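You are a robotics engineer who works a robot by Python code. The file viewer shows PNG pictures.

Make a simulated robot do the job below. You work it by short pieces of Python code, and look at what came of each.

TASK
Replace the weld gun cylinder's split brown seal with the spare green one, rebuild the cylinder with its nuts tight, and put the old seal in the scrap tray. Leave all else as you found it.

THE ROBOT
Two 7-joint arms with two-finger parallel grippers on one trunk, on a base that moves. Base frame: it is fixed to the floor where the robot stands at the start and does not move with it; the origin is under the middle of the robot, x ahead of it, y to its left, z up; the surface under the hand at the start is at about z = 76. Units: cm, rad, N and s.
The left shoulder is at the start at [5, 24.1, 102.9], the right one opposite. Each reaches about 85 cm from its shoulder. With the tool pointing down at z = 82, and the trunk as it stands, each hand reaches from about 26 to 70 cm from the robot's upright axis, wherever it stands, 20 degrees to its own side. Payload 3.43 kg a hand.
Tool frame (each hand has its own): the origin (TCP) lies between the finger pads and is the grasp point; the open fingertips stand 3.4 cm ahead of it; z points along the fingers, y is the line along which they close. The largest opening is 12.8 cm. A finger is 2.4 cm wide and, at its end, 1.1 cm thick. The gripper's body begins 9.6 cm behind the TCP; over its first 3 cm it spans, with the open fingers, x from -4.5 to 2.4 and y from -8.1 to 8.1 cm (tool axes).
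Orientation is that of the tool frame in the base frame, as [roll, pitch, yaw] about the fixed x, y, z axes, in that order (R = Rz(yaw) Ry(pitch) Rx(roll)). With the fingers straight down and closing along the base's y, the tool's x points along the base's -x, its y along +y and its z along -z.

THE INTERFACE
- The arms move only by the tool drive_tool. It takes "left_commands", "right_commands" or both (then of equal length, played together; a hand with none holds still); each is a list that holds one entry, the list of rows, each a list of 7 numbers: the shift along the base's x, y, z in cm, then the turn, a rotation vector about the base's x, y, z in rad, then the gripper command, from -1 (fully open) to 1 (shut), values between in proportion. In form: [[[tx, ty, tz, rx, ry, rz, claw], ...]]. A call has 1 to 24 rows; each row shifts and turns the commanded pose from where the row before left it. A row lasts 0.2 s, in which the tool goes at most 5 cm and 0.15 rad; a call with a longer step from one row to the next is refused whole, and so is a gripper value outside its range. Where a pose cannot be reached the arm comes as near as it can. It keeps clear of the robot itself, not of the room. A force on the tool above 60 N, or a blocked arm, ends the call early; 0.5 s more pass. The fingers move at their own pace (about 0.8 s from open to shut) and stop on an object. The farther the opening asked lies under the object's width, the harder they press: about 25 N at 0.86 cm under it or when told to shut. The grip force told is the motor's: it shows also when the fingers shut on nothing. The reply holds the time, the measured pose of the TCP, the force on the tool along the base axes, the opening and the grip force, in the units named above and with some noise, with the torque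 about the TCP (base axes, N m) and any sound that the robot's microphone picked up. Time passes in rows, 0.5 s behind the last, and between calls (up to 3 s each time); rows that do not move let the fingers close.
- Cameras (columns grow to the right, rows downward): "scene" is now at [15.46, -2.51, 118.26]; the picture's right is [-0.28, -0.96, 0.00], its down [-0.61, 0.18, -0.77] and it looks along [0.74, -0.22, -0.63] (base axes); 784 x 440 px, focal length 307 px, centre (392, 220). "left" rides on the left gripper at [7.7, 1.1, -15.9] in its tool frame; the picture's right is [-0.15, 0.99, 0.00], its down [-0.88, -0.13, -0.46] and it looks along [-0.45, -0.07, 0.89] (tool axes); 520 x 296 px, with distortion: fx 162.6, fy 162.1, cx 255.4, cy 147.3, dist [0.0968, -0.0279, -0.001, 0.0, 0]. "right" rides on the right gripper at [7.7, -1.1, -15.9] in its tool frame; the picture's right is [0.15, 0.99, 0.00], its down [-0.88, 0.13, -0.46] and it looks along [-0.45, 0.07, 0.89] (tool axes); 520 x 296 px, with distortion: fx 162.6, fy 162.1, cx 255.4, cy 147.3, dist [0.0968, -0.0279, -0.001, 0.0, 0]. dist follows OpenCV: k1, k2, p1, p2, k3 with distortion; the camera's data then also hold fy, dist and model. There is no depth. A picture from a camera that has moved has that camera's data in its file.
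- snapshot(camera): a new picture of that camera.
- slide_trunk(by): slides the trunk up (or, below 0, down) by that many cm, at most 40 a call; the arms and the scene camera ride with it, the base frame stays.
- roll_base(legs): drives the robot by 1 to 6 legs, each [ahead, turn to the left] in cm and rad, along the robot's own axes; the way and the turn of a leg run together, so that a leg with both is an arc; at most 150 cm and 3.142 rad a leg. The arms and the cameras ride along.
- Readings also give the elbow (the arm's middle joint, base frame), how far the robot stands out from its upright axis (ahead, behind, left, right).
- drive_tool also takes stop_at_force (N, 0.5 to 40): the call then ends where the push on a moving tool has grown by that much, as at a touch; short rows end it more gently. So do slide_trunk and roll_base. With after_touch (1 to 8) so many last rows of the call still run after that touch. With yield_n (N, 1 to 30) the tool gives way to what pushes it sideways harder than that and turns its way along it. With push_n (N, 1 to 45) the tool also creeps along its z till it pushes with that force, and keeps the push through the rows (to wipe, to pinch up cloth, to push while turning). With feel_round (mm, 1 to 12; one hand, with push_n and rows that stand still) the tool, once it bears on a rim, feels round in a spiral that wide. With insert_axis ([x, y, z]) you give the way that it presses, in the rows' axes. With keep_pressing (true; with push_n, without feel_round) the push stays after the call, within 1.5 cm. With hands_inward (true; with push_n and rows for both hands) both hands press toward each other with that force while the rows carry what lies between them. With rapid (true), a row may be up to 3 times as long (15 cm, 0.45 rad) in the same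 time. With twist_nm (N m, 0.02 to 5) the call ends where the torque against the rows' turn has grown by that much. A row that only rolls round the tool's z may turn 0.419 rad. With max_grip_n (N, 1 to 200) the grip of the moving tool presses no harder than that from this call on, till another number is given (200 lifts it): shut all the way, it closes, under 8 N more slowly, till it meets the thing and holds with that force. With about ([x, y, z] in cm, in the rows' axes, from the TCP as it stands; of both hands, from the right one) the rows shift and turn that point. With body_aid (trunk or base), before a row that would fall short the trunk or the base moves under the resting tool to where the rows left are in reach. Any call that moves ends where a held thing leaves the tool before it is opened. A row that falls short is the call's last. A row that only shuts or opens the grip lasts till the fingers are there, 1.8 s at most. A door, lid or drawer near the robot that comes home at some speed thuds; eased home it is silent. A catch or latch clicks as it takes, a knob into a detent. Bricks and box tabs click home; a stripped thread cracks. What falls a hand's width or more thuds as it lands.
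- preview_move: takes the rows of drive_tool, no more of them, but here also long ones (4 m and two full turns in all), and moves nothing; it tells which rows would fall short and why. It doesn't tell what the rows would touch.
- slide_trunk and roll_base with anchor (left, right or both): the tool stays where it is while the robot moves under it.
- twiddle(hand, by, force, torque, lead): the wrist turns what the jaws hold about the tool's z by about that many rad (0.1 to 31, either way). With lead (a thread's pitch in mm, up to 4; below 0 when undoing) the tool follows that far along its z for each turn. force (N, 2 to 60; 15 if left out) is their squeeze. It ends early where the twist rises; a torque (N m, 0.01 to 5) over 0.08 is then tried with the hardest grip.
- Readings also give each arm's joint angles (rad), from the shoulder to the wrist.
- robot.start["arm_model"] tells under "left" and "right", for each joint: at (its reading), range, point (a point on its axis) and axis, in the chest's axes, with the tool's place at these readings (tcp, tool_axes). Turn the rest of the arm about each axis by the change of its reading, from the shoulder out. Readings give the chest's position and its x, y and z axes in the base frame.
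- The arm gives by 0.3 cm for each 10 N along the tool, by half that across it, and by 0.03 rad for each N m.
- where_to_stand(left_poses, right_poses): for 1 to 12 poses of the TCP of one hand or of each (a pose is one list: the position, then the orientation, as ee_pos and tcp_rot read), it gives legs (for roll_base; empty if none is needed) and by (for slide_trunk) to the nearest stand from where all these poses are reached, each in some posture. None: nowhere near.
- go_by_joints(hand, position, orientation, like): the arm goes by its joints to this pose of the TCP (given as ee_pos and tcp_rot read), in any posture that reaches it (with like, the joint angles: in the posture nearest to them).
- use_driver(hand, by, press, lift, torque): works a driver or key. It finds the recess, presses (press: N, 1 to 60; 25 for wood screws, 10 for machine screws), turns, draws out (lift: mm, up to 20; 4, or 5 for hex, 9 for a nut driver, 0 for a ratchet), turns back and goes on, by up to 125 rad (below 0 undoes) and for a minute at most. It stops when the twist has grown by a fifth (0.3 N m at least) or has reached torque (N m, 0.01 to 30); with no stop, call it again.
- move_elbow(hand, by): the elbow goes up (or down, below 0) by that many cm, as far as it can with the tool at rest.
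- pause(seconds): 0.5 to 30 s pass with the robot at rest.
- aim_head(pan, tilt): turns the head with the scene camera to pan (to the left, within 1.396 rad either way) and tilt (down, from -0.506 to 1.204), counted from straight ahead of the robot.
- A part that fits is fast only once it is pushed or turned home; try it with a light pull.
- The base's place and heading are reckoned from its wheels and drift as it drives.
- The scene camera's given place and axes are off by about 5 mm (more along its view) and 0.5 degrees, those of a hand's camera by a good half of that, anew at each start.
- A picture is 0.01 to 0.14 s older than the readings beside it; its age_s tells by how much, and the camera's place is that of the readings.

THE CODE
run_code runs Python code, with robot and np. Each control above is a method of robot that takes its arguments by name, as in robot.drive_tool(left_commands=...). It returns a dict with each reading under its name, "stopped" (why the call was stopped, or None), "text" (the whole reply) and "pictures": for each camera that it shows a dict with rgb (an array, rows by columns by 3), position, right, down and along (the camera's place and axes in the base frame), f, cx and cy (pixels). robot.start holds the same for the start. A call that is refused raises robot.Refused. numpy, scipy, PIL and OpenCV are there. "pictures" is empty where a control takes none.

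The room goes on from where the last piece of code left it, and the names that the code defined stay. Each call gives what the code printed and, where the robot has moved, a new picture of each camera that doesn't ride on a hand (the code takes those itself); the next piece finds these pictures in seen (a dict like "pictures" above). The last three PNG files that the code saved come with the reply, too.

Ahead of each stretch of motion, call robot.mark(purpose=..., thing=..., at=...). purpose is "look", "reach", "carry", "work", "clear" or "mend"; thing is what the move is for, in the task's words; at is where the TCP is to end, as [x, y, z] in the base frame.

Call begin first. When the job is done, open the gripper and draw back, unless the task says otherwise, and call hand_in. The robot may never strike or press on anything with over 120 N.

Request:
begin()

```text
The code runs in /workdir/runs/start0.
time_s: 0.0
left_ee_pos: [47.94, 7.38, 101.98]
left_tcp_rot: [-3.141, 0.0, -3.14]
left_force: [1.1, 0.7, -0.9]
left_moment: [0.05, 0.0, 0.01]
left_finger_gap: 12.8
left_grip_force: 0.0
left_joint angles: [1.948, 0.286, -1.395, 1.279, -1.288, 1.934, -2.061]
left_elbow: [33.03, 30.88, 114.39]
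right_ee_pos: [37.73, -30.74, 103.59]
right_tcp_rot: [3.141, 0.001, 3.139]
right_force: [-0.6, 0.2, -0.2]
right_moment: [0.0, -0.02, -0.02]
right_finger_gap: 12.81
right_grip_force: 0.1
right_joint angles: [-0.297, 2.286, 0.702, 1.789, -0.84, 1.672, -2.52]
right_elbow: [12.8, -46.74, 122.86]
trunk travel left (down, up): [-20.0, 20.1]
robot x, y, heading: [0.12, 0.17, -0.004]
stands out: [52.5, 28.0, 37.7, 54.1]
chest position: [0.08, -0.04, 103.01]
chest axes: [[1.0, 0.0, 0.0], [0.0, 1.0, 0.0], [0.0, 0.0, 1.0]]
head pan, tilt: [-0.288, 0.686]
at 0 s; pictures: scene
```

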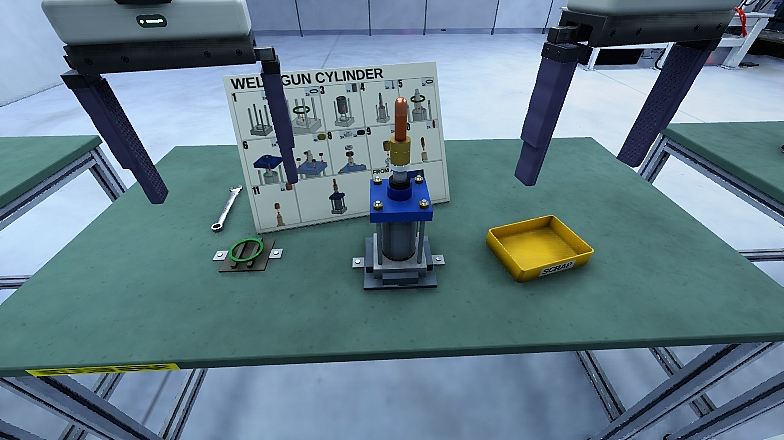

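```python
from PIL import Image
import cv2, json
print(robot.start.keys())
print(robot.start['arm_model'])
pics={}
for c in ['scene','left','right']:
    r=robot.snapshot(camera=c)
    p=r['pictures'][c]; pics[c]=p
    print(c,{k:v for k,v in p.items() if k!='rgb'})
im=Image.fromarray(pics['scene']['rgb'])
im.crop((200,50,480,310)).resize((1400,1300),Image.LANCZOS).save('a.png')
Image.fromarray(pics['left']['rgb']).resize((1300,740),Image.LANCZOS).save('b.png')
Image.fromarray(pics['right']['rgb']).resize((1300,740),Image.LANCZOS).save('c.png')
```

```text
dict_keys(['stopped', 'text', 'time_s', 'left_ee_pos', 'left_tcp_rot', 'left_force', 'left_moment', 'left_finger_gap', 'left_grip_force', 'left_joint angles', 'left_elbow', 'right_ee_pos', 'right_tcp_rot', 'right_force', 'right_moment', 'right_finger_gap', 'right_grip_force', 'right_joint angles', 'right_elbow', 'trunk travel left (down, up)', 'robot x, y, heading', 'stands out', 'chest position', 'chest axes', 'head pan, tilt', 'pictures', 'arm_model'])
{'left': {'at': [1.94709, 0.28676, -1.39382, 1.2795, -1.2884, 1.93452, -2.06176], 'range': [[-1.15192, 2.96706], [-0.40143, 2.56563], [-2.56563, 2.56563], [0.03491, 2.51327], [-2.86234, 2.86234], [-2.00713, 2.00713], [-3.00197, 3.00197]], 'point': [[5.0, 17.67, 0.0], [5.0, 24.11, 0.0], [13.3, 26.75, 3.28], [33.04, 31.0, 11.46], [38.89, 24.18, 15.4], [47.91, 7.39, 22.66], [47.91, 7.39, 17.16]], 'axis': [[0.0, -1.0, 0.0], [-0.3674, 0.0, 0.9301], [-0.8921, -0.2829, -0.3524], [0.408, -0.1688, -0.8972], [-0.4423, 0.8232, -0.356], [0.8807, 0.4736, 0.0008], [-0.0008, -0.0001, 1.0]], 'slides': [False, False, False, False, False, False, False], 'tcp': [47.93, 7.39, -0.94], 'tool_axes': [[-1.0, -0.0023, -0.0008], [-0.0023, 1.0, 0.0001], [0.0008, 0.0001, -1.0]]}, 'right': {'at':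 [-0.29601, 2.28638, 0.70232, 1.78949, -0.83863, 1.6722, -2.52078], 'range': [[-1.15192, 2.96706], [-0.40143, 2.56563], [-2.56563, 2.56563], [0.03491, 2.51327], [-2.86234, 2.86234], [-2.00713, 2.00713], [-3.00197, 3.00197]], 'point': [[5.0, -17.68, 0.0], [5.0, -24.12, 0.0], [6.78, -31.13, 5.84], [12.68, -46.66, 19.94], [21.21, -42.41, 22.25], [37.73, -30.63, 24.32], [37.74, -30.63, 18.82]], 'axis': [[0.0, -1.0, 0.0], [-0.9565, 0.0, 0.2917], [0.1914, -0.7547, 0.6276], [-0.4498, 0.5009, 0.7395], [0.8101, 0.5774, 0.1016], [-0.5804, 0.8143, -0.0006], [0.0007, -0.0003, -1.0]], 'slides': [False, False, False, False, False, False, False], 'tcp': [37.75, -30.64, 0.72], 'tool_axes': [[-1.0, 0.0016, -0.0007], [0.0016, 1.0, -0.0003], [0.0007, -0.0003, -1.0]]}}
scene {'position': array([ 15.46,  -2.51, 118.26]), 'right': array([-0.2846, -0.9587,  0.    ]), 'down': array([-0.6066,  0.1801, -0.7743]), 'along': array([ 0.7423, -0.2204, -0.6328]), 'f': 307.3, 'cx': 392.0, 'cy': 220.0, 'age_s': 0.021}
left {'position': array([ 40.22,   8.48, 117.83]), 'right': array([ 1.457e-01,  9.894e-01, -6.000e-04]), 'down': array([ 0.8803, -0.1293,  0.4566]), 'along': array([ 0.4516, -0.0671, -0.8897]), 'f': 162.6, 'cx': 255.4, 'cy': 147.3, 'fy': 162.1, 'dist': array([ 0.0968, -0.0279, -0.001 ,  0.    ,  0.    ]), 'model': 'radial', 'age_s': 0.03}
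right {'position': array([ 30.07, -31.76, 119.46]), 'right': array([-0.145 ,  0.9895, -0.0013]), 'down': array([0.8801, 0.1296, 0.4568]), 'along': array([ 0.4521,  0.0651, -0.8896]), 'f': 162.6, 'cx': 255.4, 'cy': 147.3, 'fy': 162.1, 'dist': array([ 0.0968, -0.0279, -0.001 ,  0.    ,  0.    ]), 'model': 'radial', 'age_s': 0.042}
at 0 s; pictures: a.png, b.png, c.png
```

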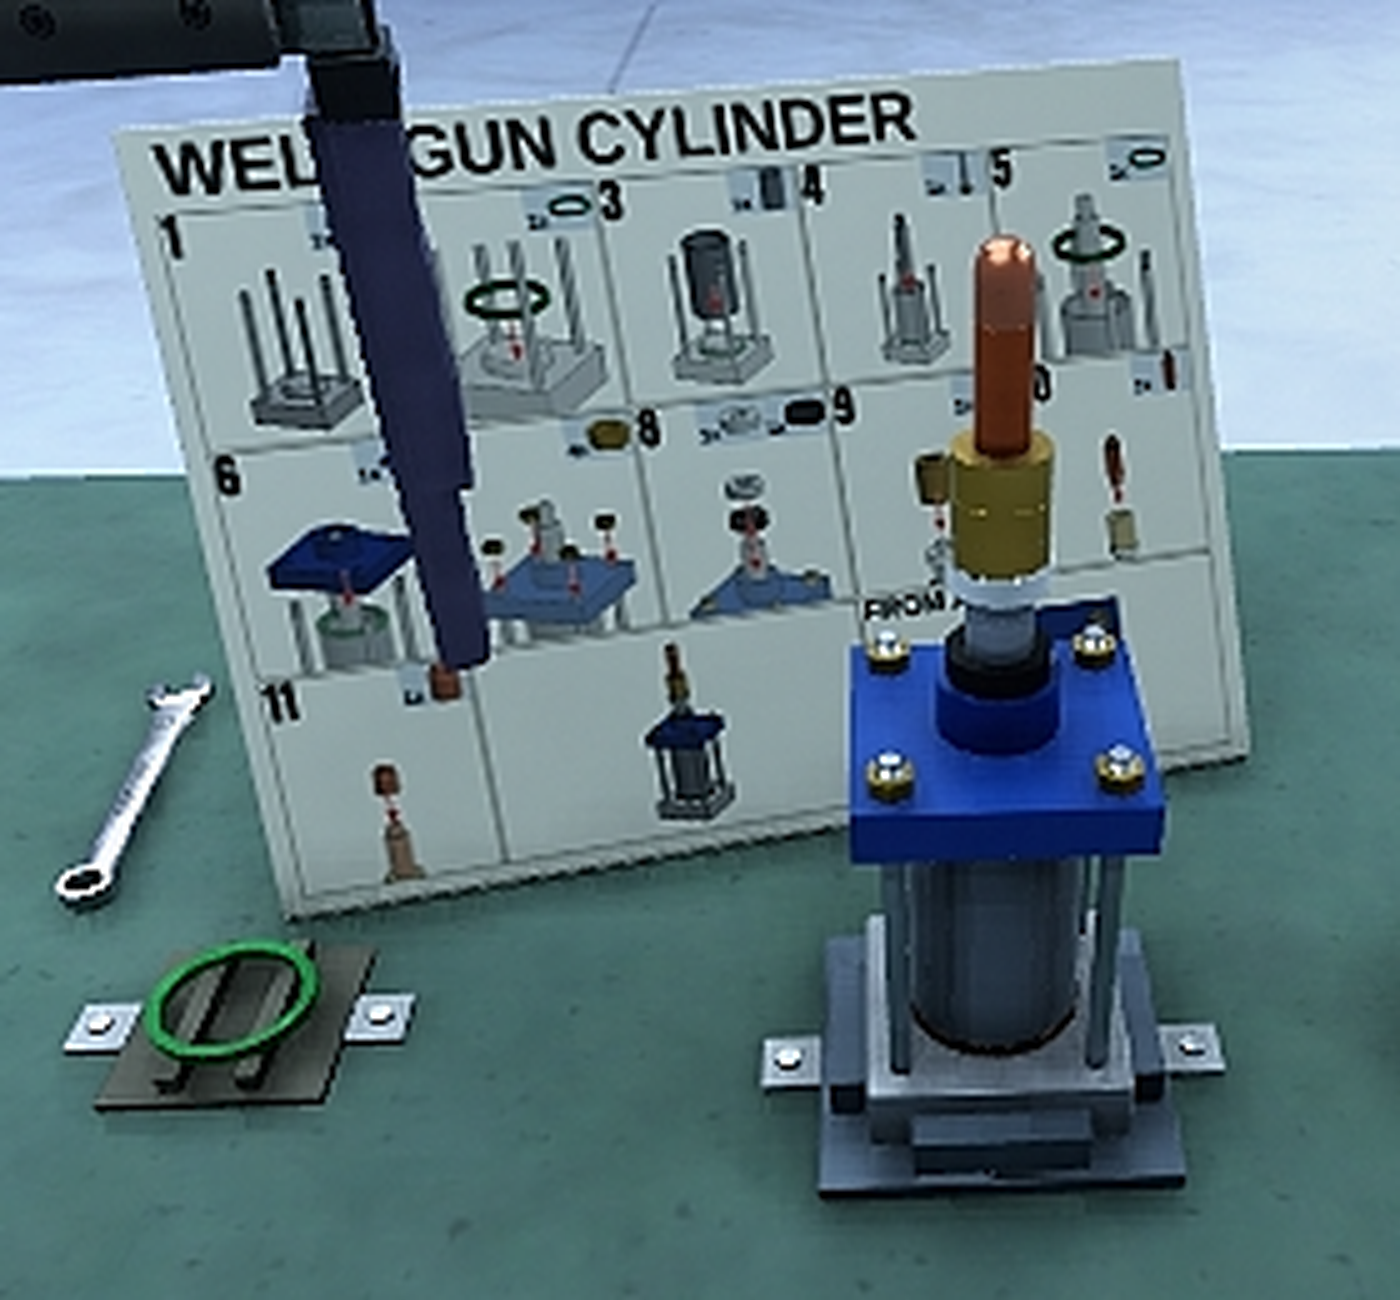

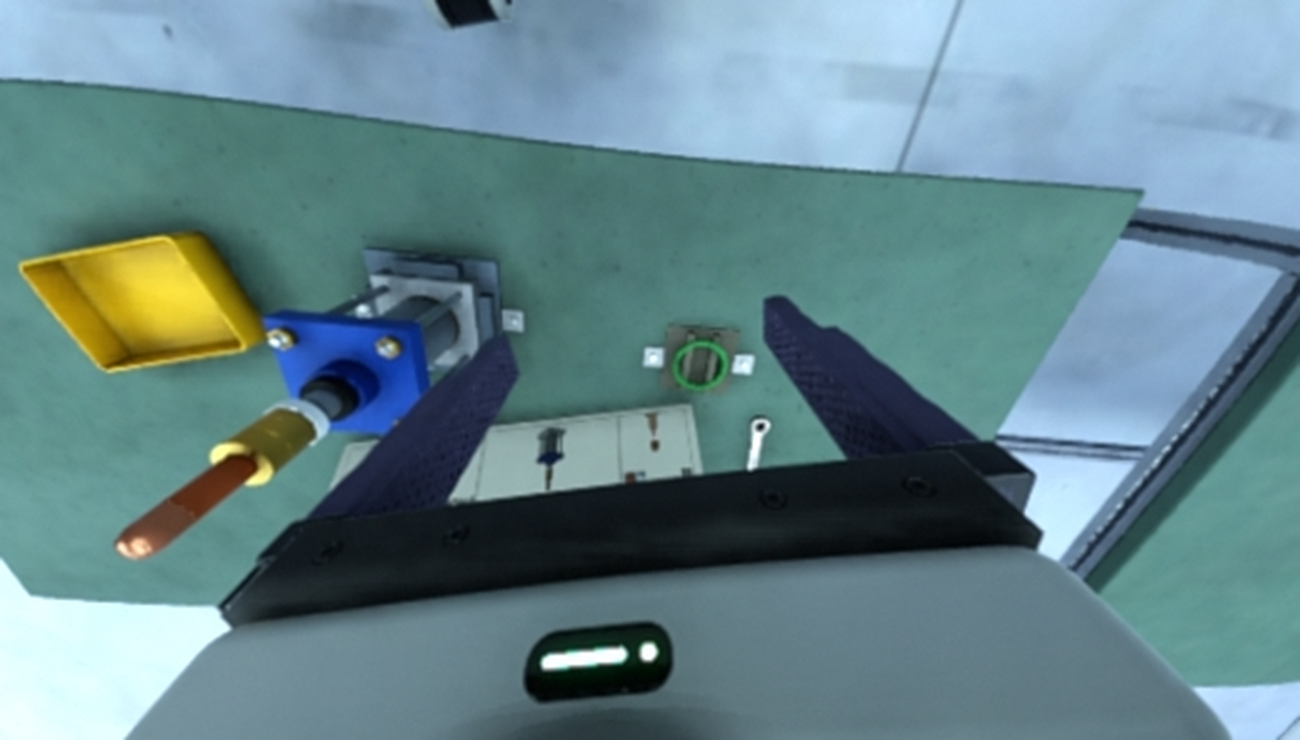

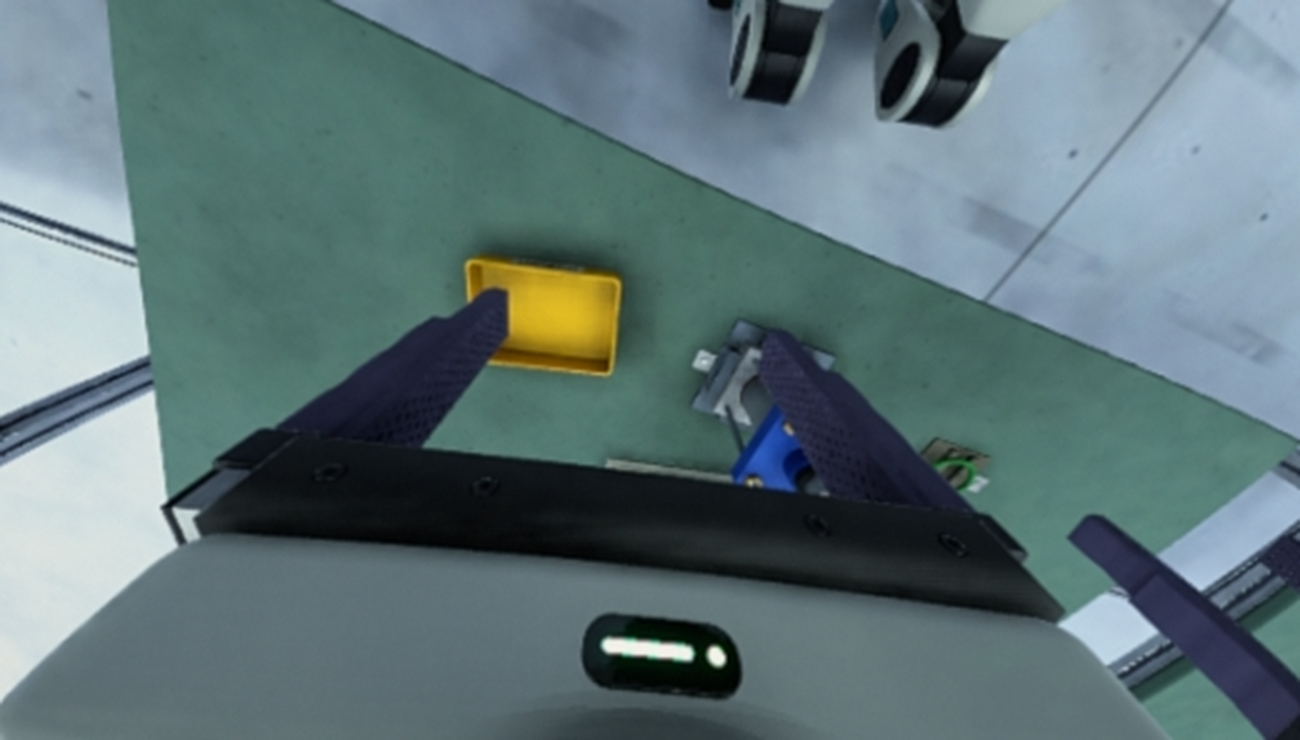

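```python
from scipy.spatial.transform import Rotation as Rot
def snap(c,n=1):
    ps=[robot.snapshot(camera=c)['pictures'][c] for _ in range(n)]
    p=dict(ps[-1]); p['rgb']=np.mean([q['rgb'].astype(float) for q in ps],0).round().astype(np.uint8)
    for k in ['position','right','down','along']:
        p[k]=np.mean([q[k] for q in ps],0)
    return p
def Kd(p):
    K=np.array([[p['f'],0,p['cx']],[0,p.get('fy',p['f']),p['cy']],[0,0,1.]])
    d=np.array(p.get('dist',np.zeros(5)),float)
    return K,d
def Rc(p):
    M=np.array([p['right'],p['down'],p['along']],float)
    U,_,Vt=np.linalg.svd(M); return U@Vt
def ray(p,u,v):
    K,d=Kd(p)
    x=cv2.undistortPointsIter(np.array([[[u,v]]],float),K,d,None,None,(cv2.TERM_CRITERIA_COUNT|cv2.TERM_CRITERIA_EPS,100,1e-9))[0,0]
    r=Rc(p).T@np.array([x[0],x[1],1.]); return r/np.linalg.norm(r)
def proj(p,P):
    P=np.atleast_2d(np.array(P,float)); K,d=Kd(p)
    Q=(P-p['position'])@Rc(p).T
    return cv2.projectPoints(Q,np.zeros(3),np.zeros(3),K,d)[0][:,0]
def onz(p,u,v,z):
    r=ray(p,u,v); return p['position']+r*(z-p['position'][2])/r[2]
def tri(obs):
    A=np.zeros((3,3));b=np.zeros(3)
    for p,u,v in obs:
        r=ray(p,u,v);M=np.eye(3)-np.outer(r,r);A+=M;b+=M@p['position']
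    X=np.linalg.solve(A,b)
    return X,[np.round(proj(p,X)[0]-[u,v],1) for p,u,v in obs]
def crop(p,box,s,name,grid=True,pts=None,gamma=1.0):
    from PIL import ImageDraw
    rgb=p['rgb'] if isinstance(p,dict) else p
    if gamma!=1: rgb=(255*(rgb/255.)**gamma).astype(np.uint8)
    im=Image.fromarray(rgb).crop(box).resize((int((box[2]-box[0])*s),int((box[3]-box[1])*s)),Image.BICUBIC)
    d=ImageDraw.Draw(im)
    if grid:
        st=10 if s>=5 else 20
        for u in range((box[0]//st+1)*st,box[2],st):
            x=(u-box[0]+.5)*s; d.line([(x,0),(x,8)],fill=(255,0,0)); d.text((x+2,8),str(u),fill=(255,0,0))
        for v in range((box[1]//st+1)*st,box[3],st):
            y=(v-box[1]+.5)*s; d.line([(0,y),(8,y)],fill=(255,0,0)); d.text((10,y-5),str(v),fill=(255,0,0))
    if pts is not None:
        for u,v in pts:
            x=(u-box[0]+.5)*s;y=(v-box[1]+.5)*s; d.ellipse([x-1.5,y-1.5,x+1.5,y+1.5],fill=(255,0,255))
    if name: im.save(name)
    return im
S0=snap('scene',8);L0=snap('left',8);R0=snap('right',4)
crop(S0,(340,85,460,300),6,'a.png',gamma=0.8)
crop(S0,(220,60,450,235),6,'b.png',grid=False)
crop(L0,(30,85,220,235),7,'c.png')
```

```text
at 0 s; pictures: a.png, b.png, c.png
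```

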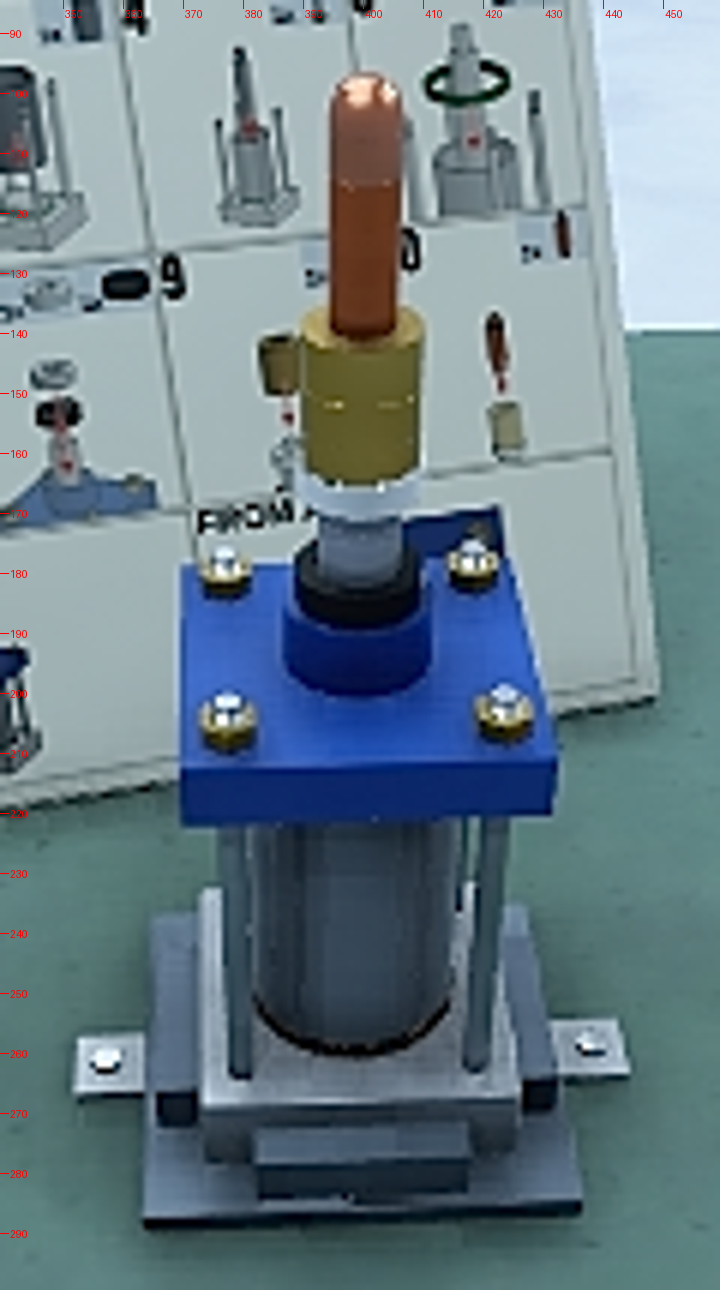

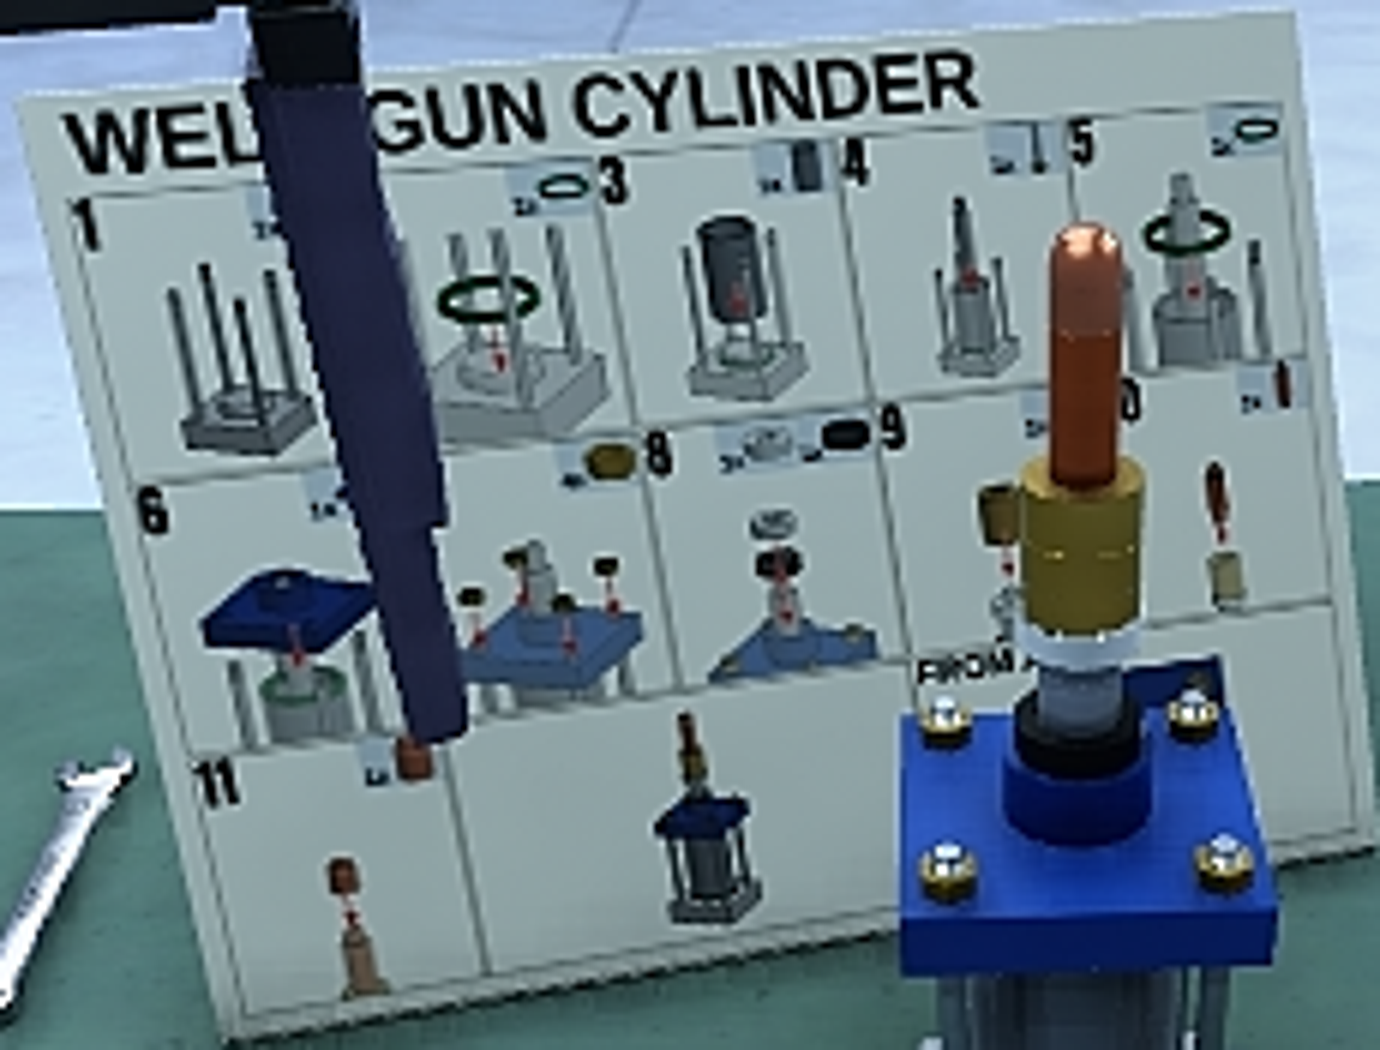

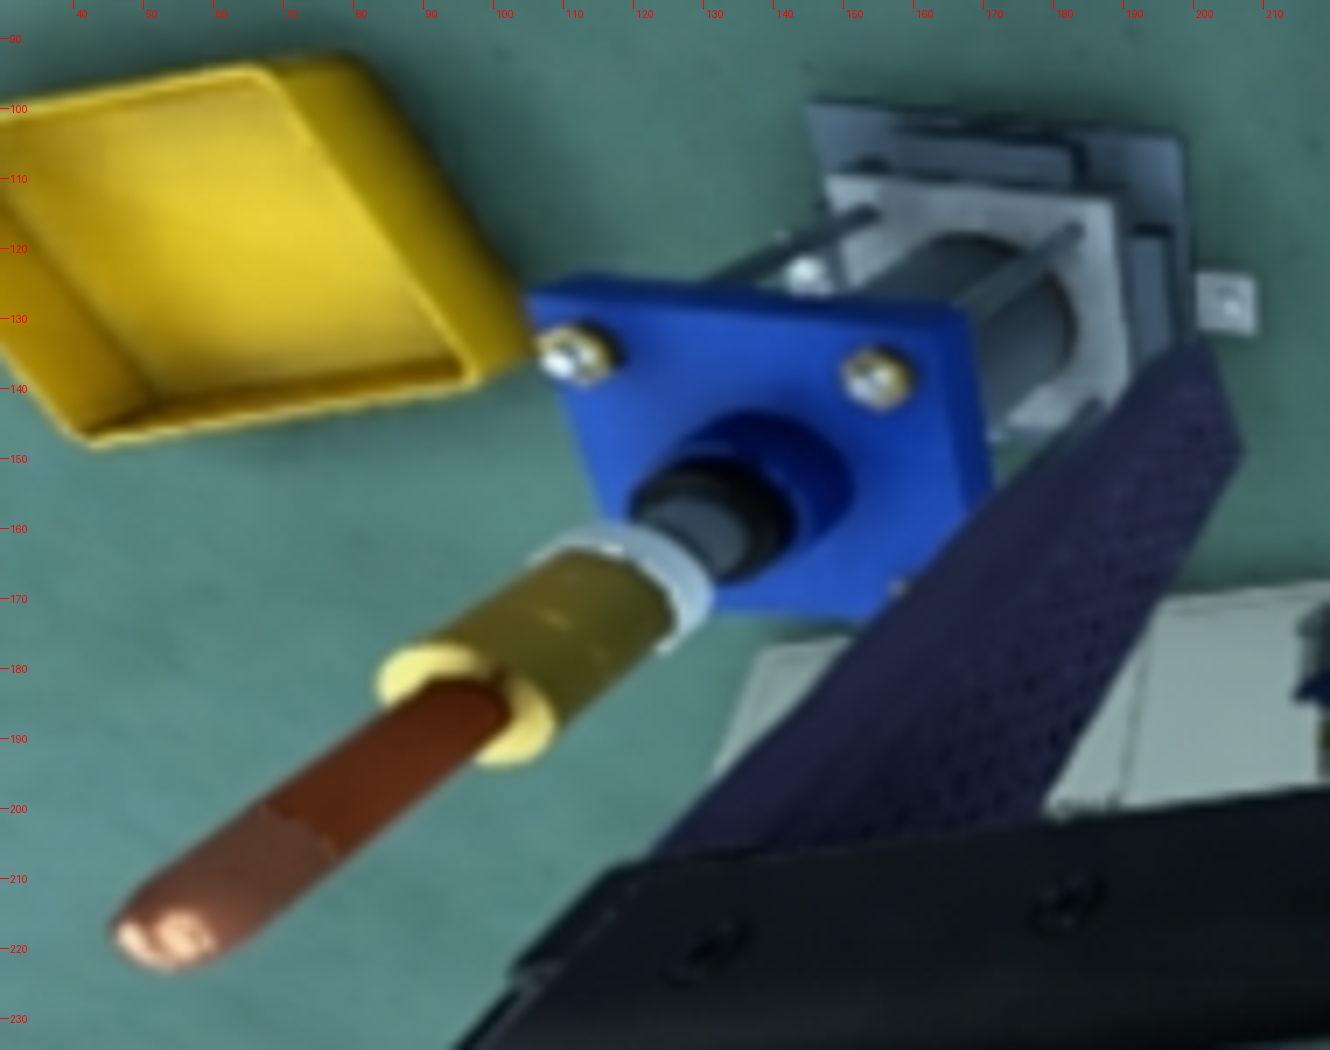

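```python
np.set_printoptions(precision=2,suppress=True,linewidth=150)
print('capFR',tri([(S0,432,210.5),(L0,104.5,127)]))
print('capFL',tri([(S0,369.5,212.3),(L0,164.5,132)]))
print('studFL',tri([(S0,377,201.5),(L0,153,139.5)]))
print('studFR',tri([(S0,423.3,200),(L0,110,136)]))
print('tip',tri([(S0,400.5,98),(L0,50,219)]))
print('baseFL',tri([(S0,372.5,268.3),(L0,188.5,113.5)]))
print('baseFR',tri([(S0,426,267),(L0,147.5,109.5)]))
print('boltL',tri([(S0,357,260.5),(L0,205,128)]))
print('plateFL',tri([(S0,363,287.5),(L0,198.5,104)]))
print('plateFR',tri([(S0,436,285),(L0,144.5,99)]))
crop(S0,(200,175,300,285),10,'a.png')
crop(L0,(245,120,325,195),12,'b.png')
crop(R0,(170,90,410,210),5,'c.png')
```

```text
capFR (array([ 46.46, -17.33,  91.85]), [array([-1.5,  2.2]), array([-2.5,  1.3])])
capFL (array([48.65, -8.76, 91.69]), [array([-2.3,  2.8]), array([-2.7,  1.8])])
studFL (array([ 49.21, -10.11,  92.98]), [array([-1.7,  2.2]), array([-2.2,  1.5])])
studFR (array([ 47.77, -16.44,  92.88]), [array([-1.7,  2.5]), array([-2.9,  1.6])])
tip (array([ 51.62, -14.17, 105.81]), [array([-1.2,  3.3]), array([-5. ,  3.6])])
baseFL (array([48.51, -8.71, 80.41]), [array([-1.8,  1.9]), array([-1.6,  1. ])])
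baseFR (array([ 46.48, -17.31,  80.24]), [array([-1.3,  1.6]), array([-1.4,  0.8])])
boltL (array([53.23, -6.94, 77.99]), [array([-1.7,  1.6]), array([-1.3,  0.9])])
plateFL (array([47.13, -6.68, 77.93]), [array([-1.8,  1.8]), array([-1.4,  0.9])])
plateFR (array([ 44.47, -18.52,  77.67]), [array([-1.1,  1.3]), array([-1.1,  0.6])])
at 0 s; pictures: a.png, b.png, c.png
```

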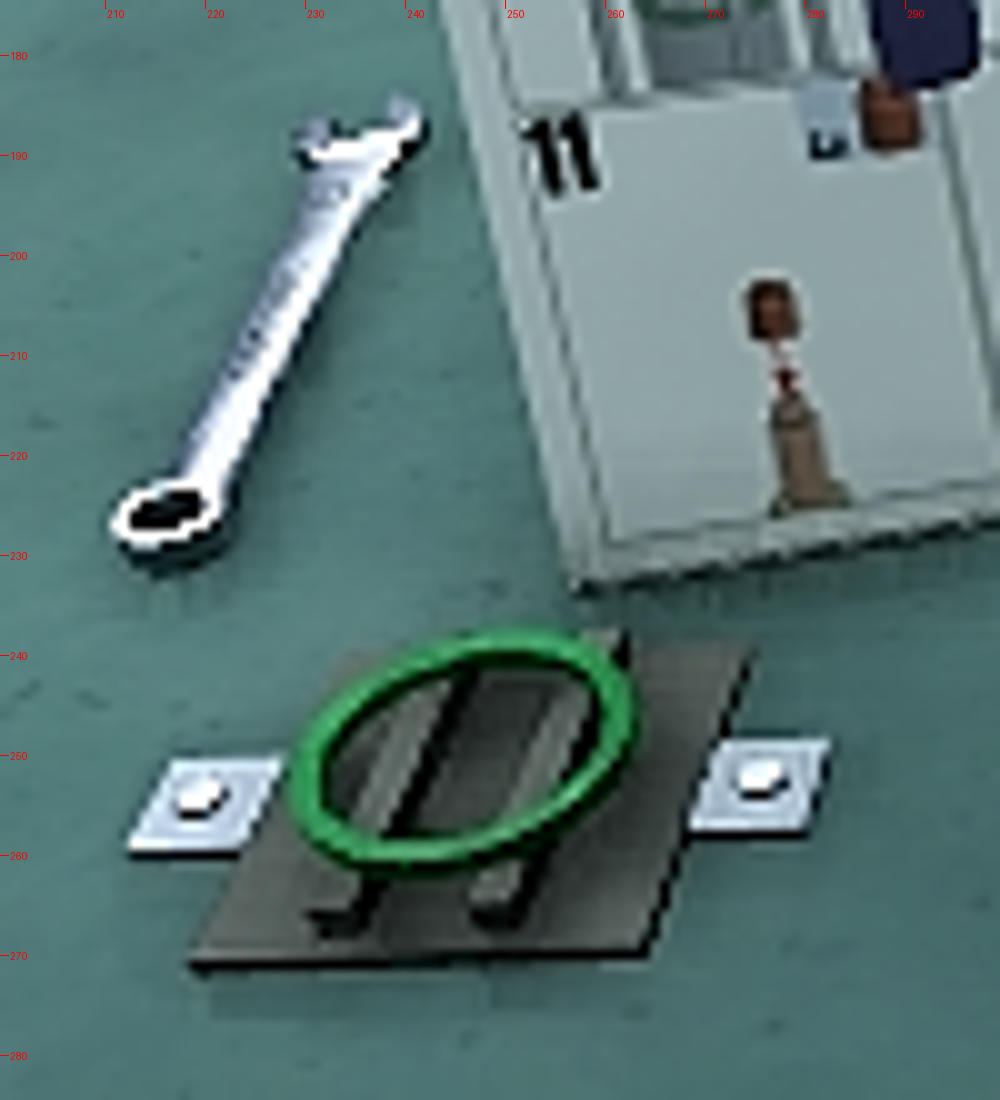

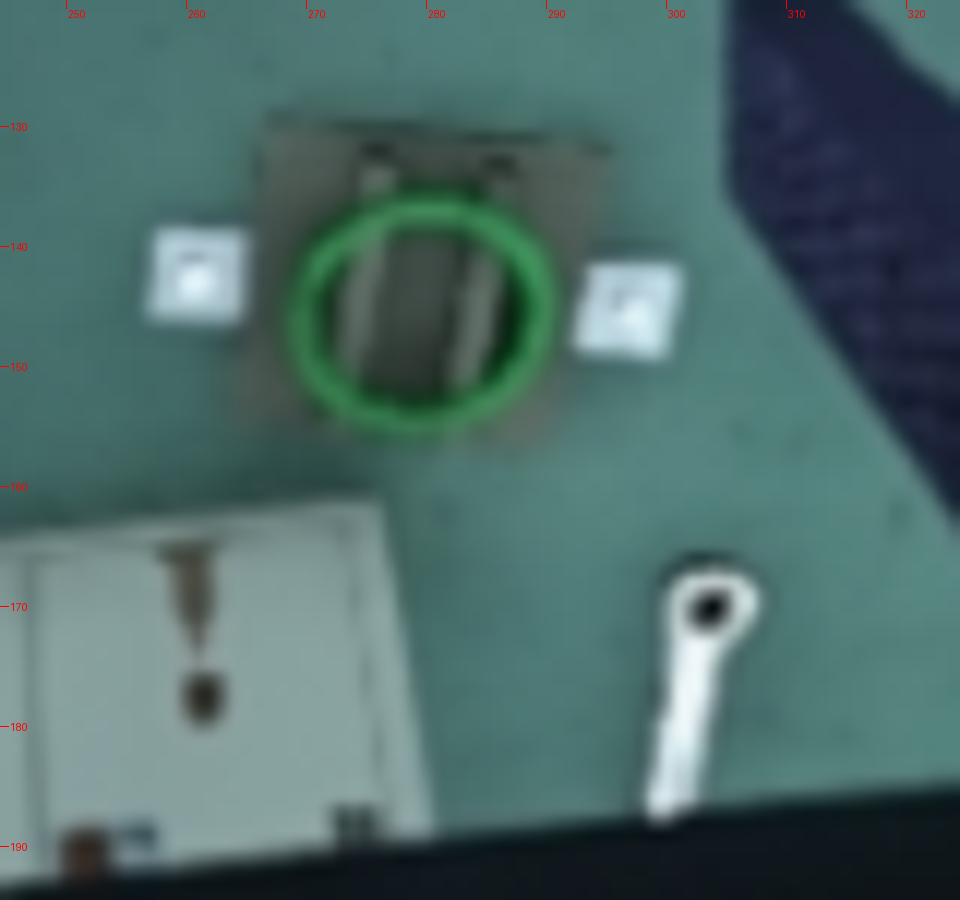

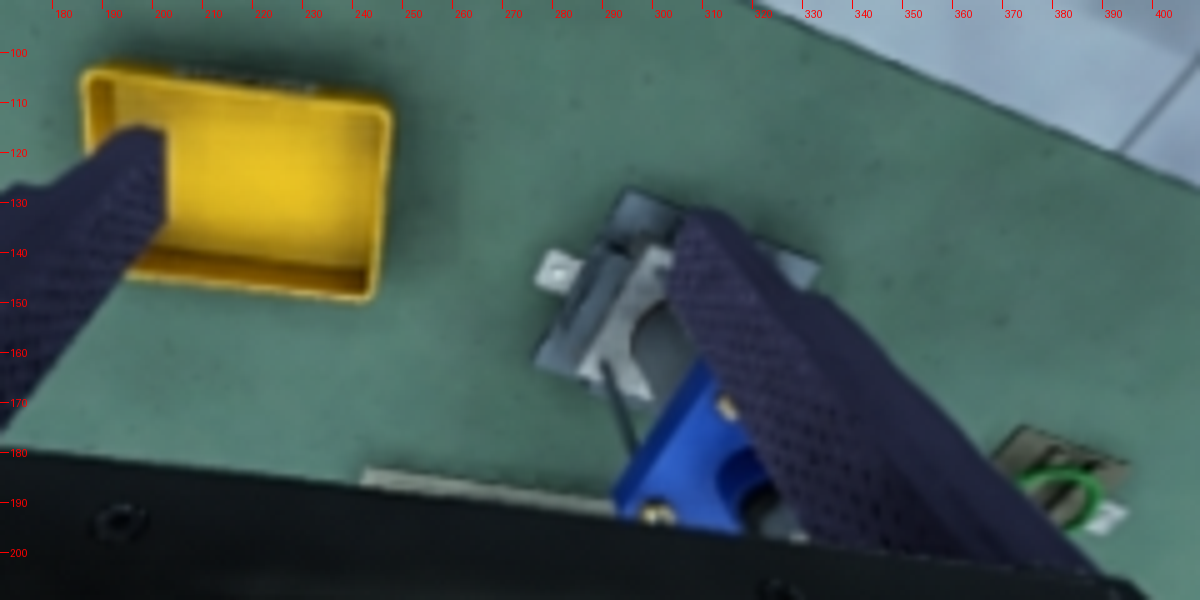

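```python
def Rof(rpy): return Rot.from_euler('xyz',rpy).as_matrix()
st=robot.start
def toolpts(h,r,pts):
    return np.array(r[h+'_ee_pos'])+np.array(pts,float)@Rof(r[h+'_tcp_rot']).T
g=6.4
F=[[sx*1.2,sy*(g+t),3.4] for sx in(-1,1) for sy in(-1,1) for t in (0,1.1)]
B=[[x,y,z] for x in(-4.5,2.4) for y in(-8.1,8.1) for z in(-9.6,-12.6)]
crop(S0,(30,0,320,215),4.5,'a.png',pts=proj(S0,toolpts('left',st,F+B)),gamma=0.6)
crop(S0,(500,0,784,200),4.5,'b.png',pts=proj(S0,toolpts('right',st,F+B)),gamma=0.6)
crop(R0,(50,90,460,296),3.3,'c.png',pts=proj(R0,toolpts('right',st,F+B)),gamma=0.6)
print(robot.snapshot(camera='right').keys())
print(repr(st['left_ee_pos']),st['left_tcp_rot'])
```

```text
dict_keys(['stopped', 'text', 'taken', 'pictures'])
[47.94, 7.38, 101.98] [-3.141, 0.0, -3.14]
at 0 s; pictures: a.png, b.png, c.png
```

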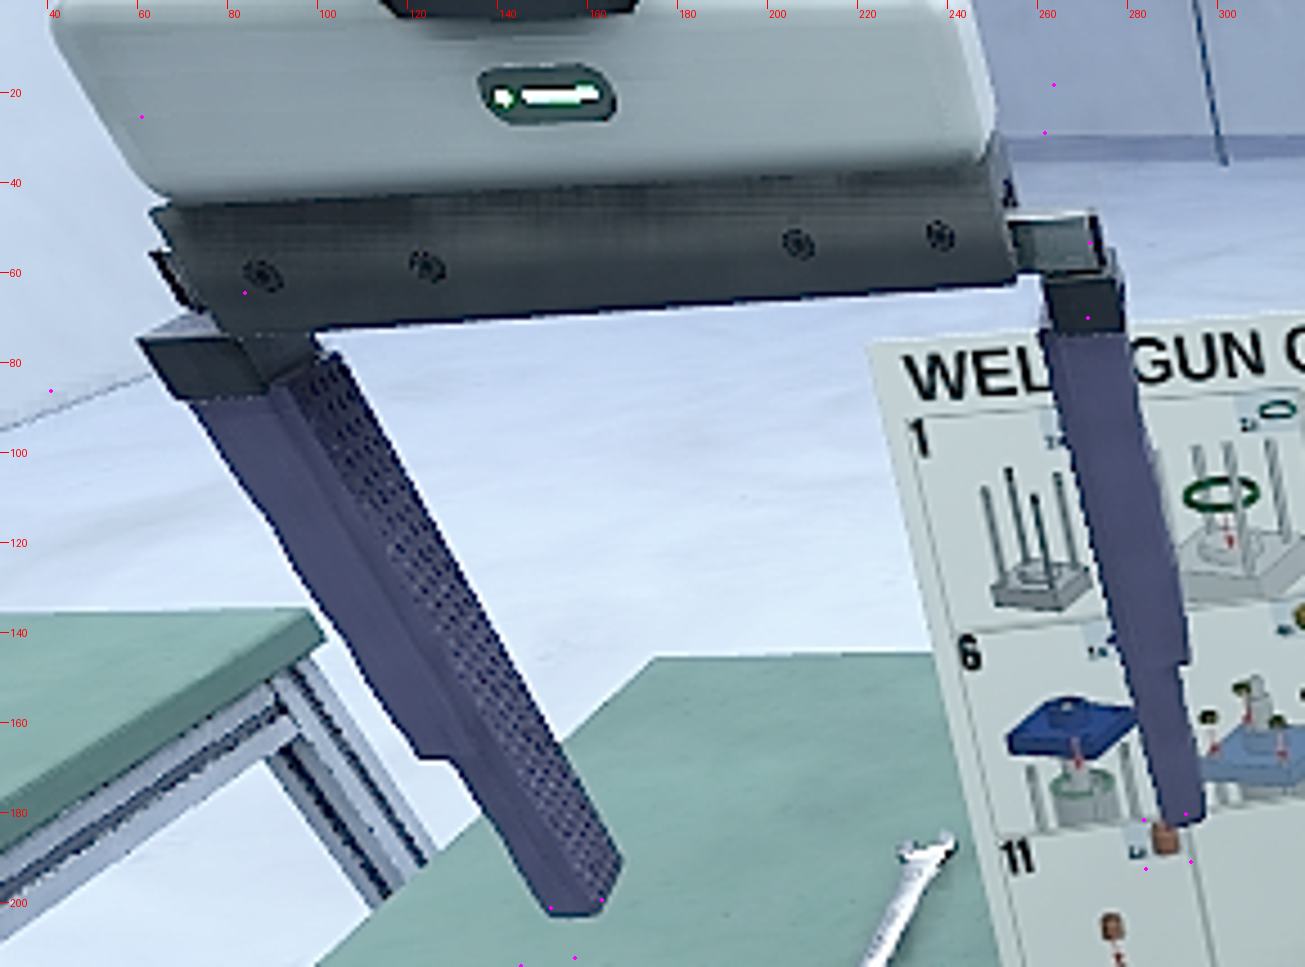

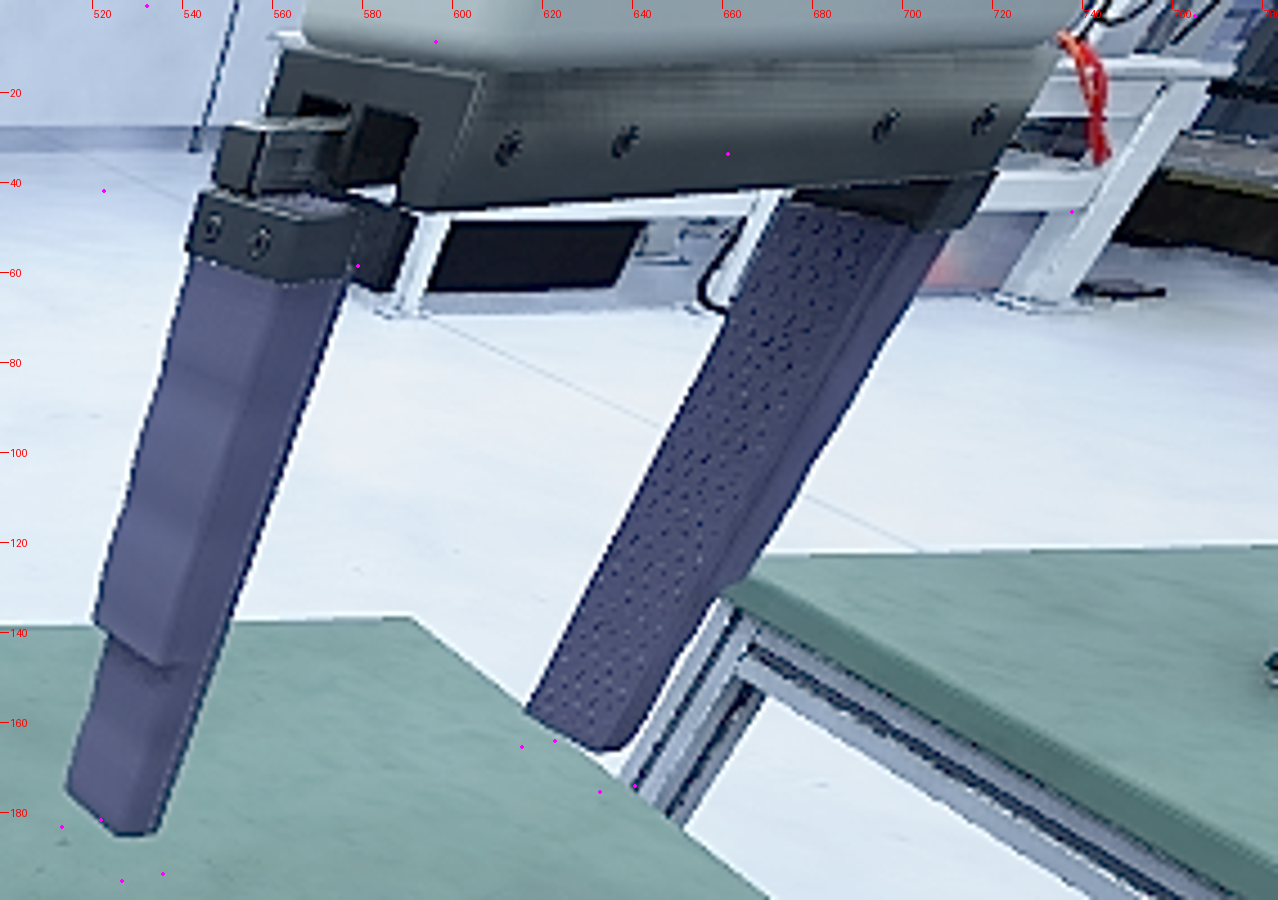

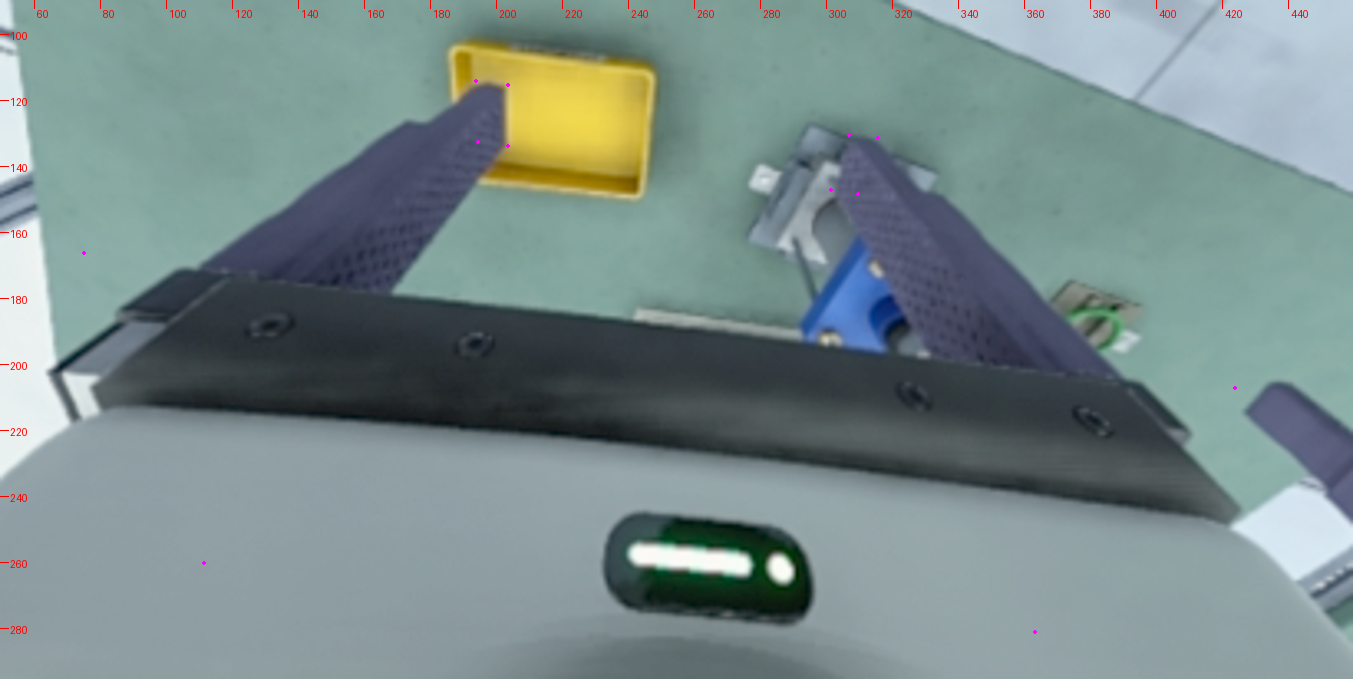

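```python
crop(R0,(270,120,340,200),14,'a.png')
crop(S0,(475,205,605,292),9,'b.png')
crop(L0,(0,80,115,160),10,'c.png')
```

```text
at 0 s; pictures: a.png, b.png, c.png
```

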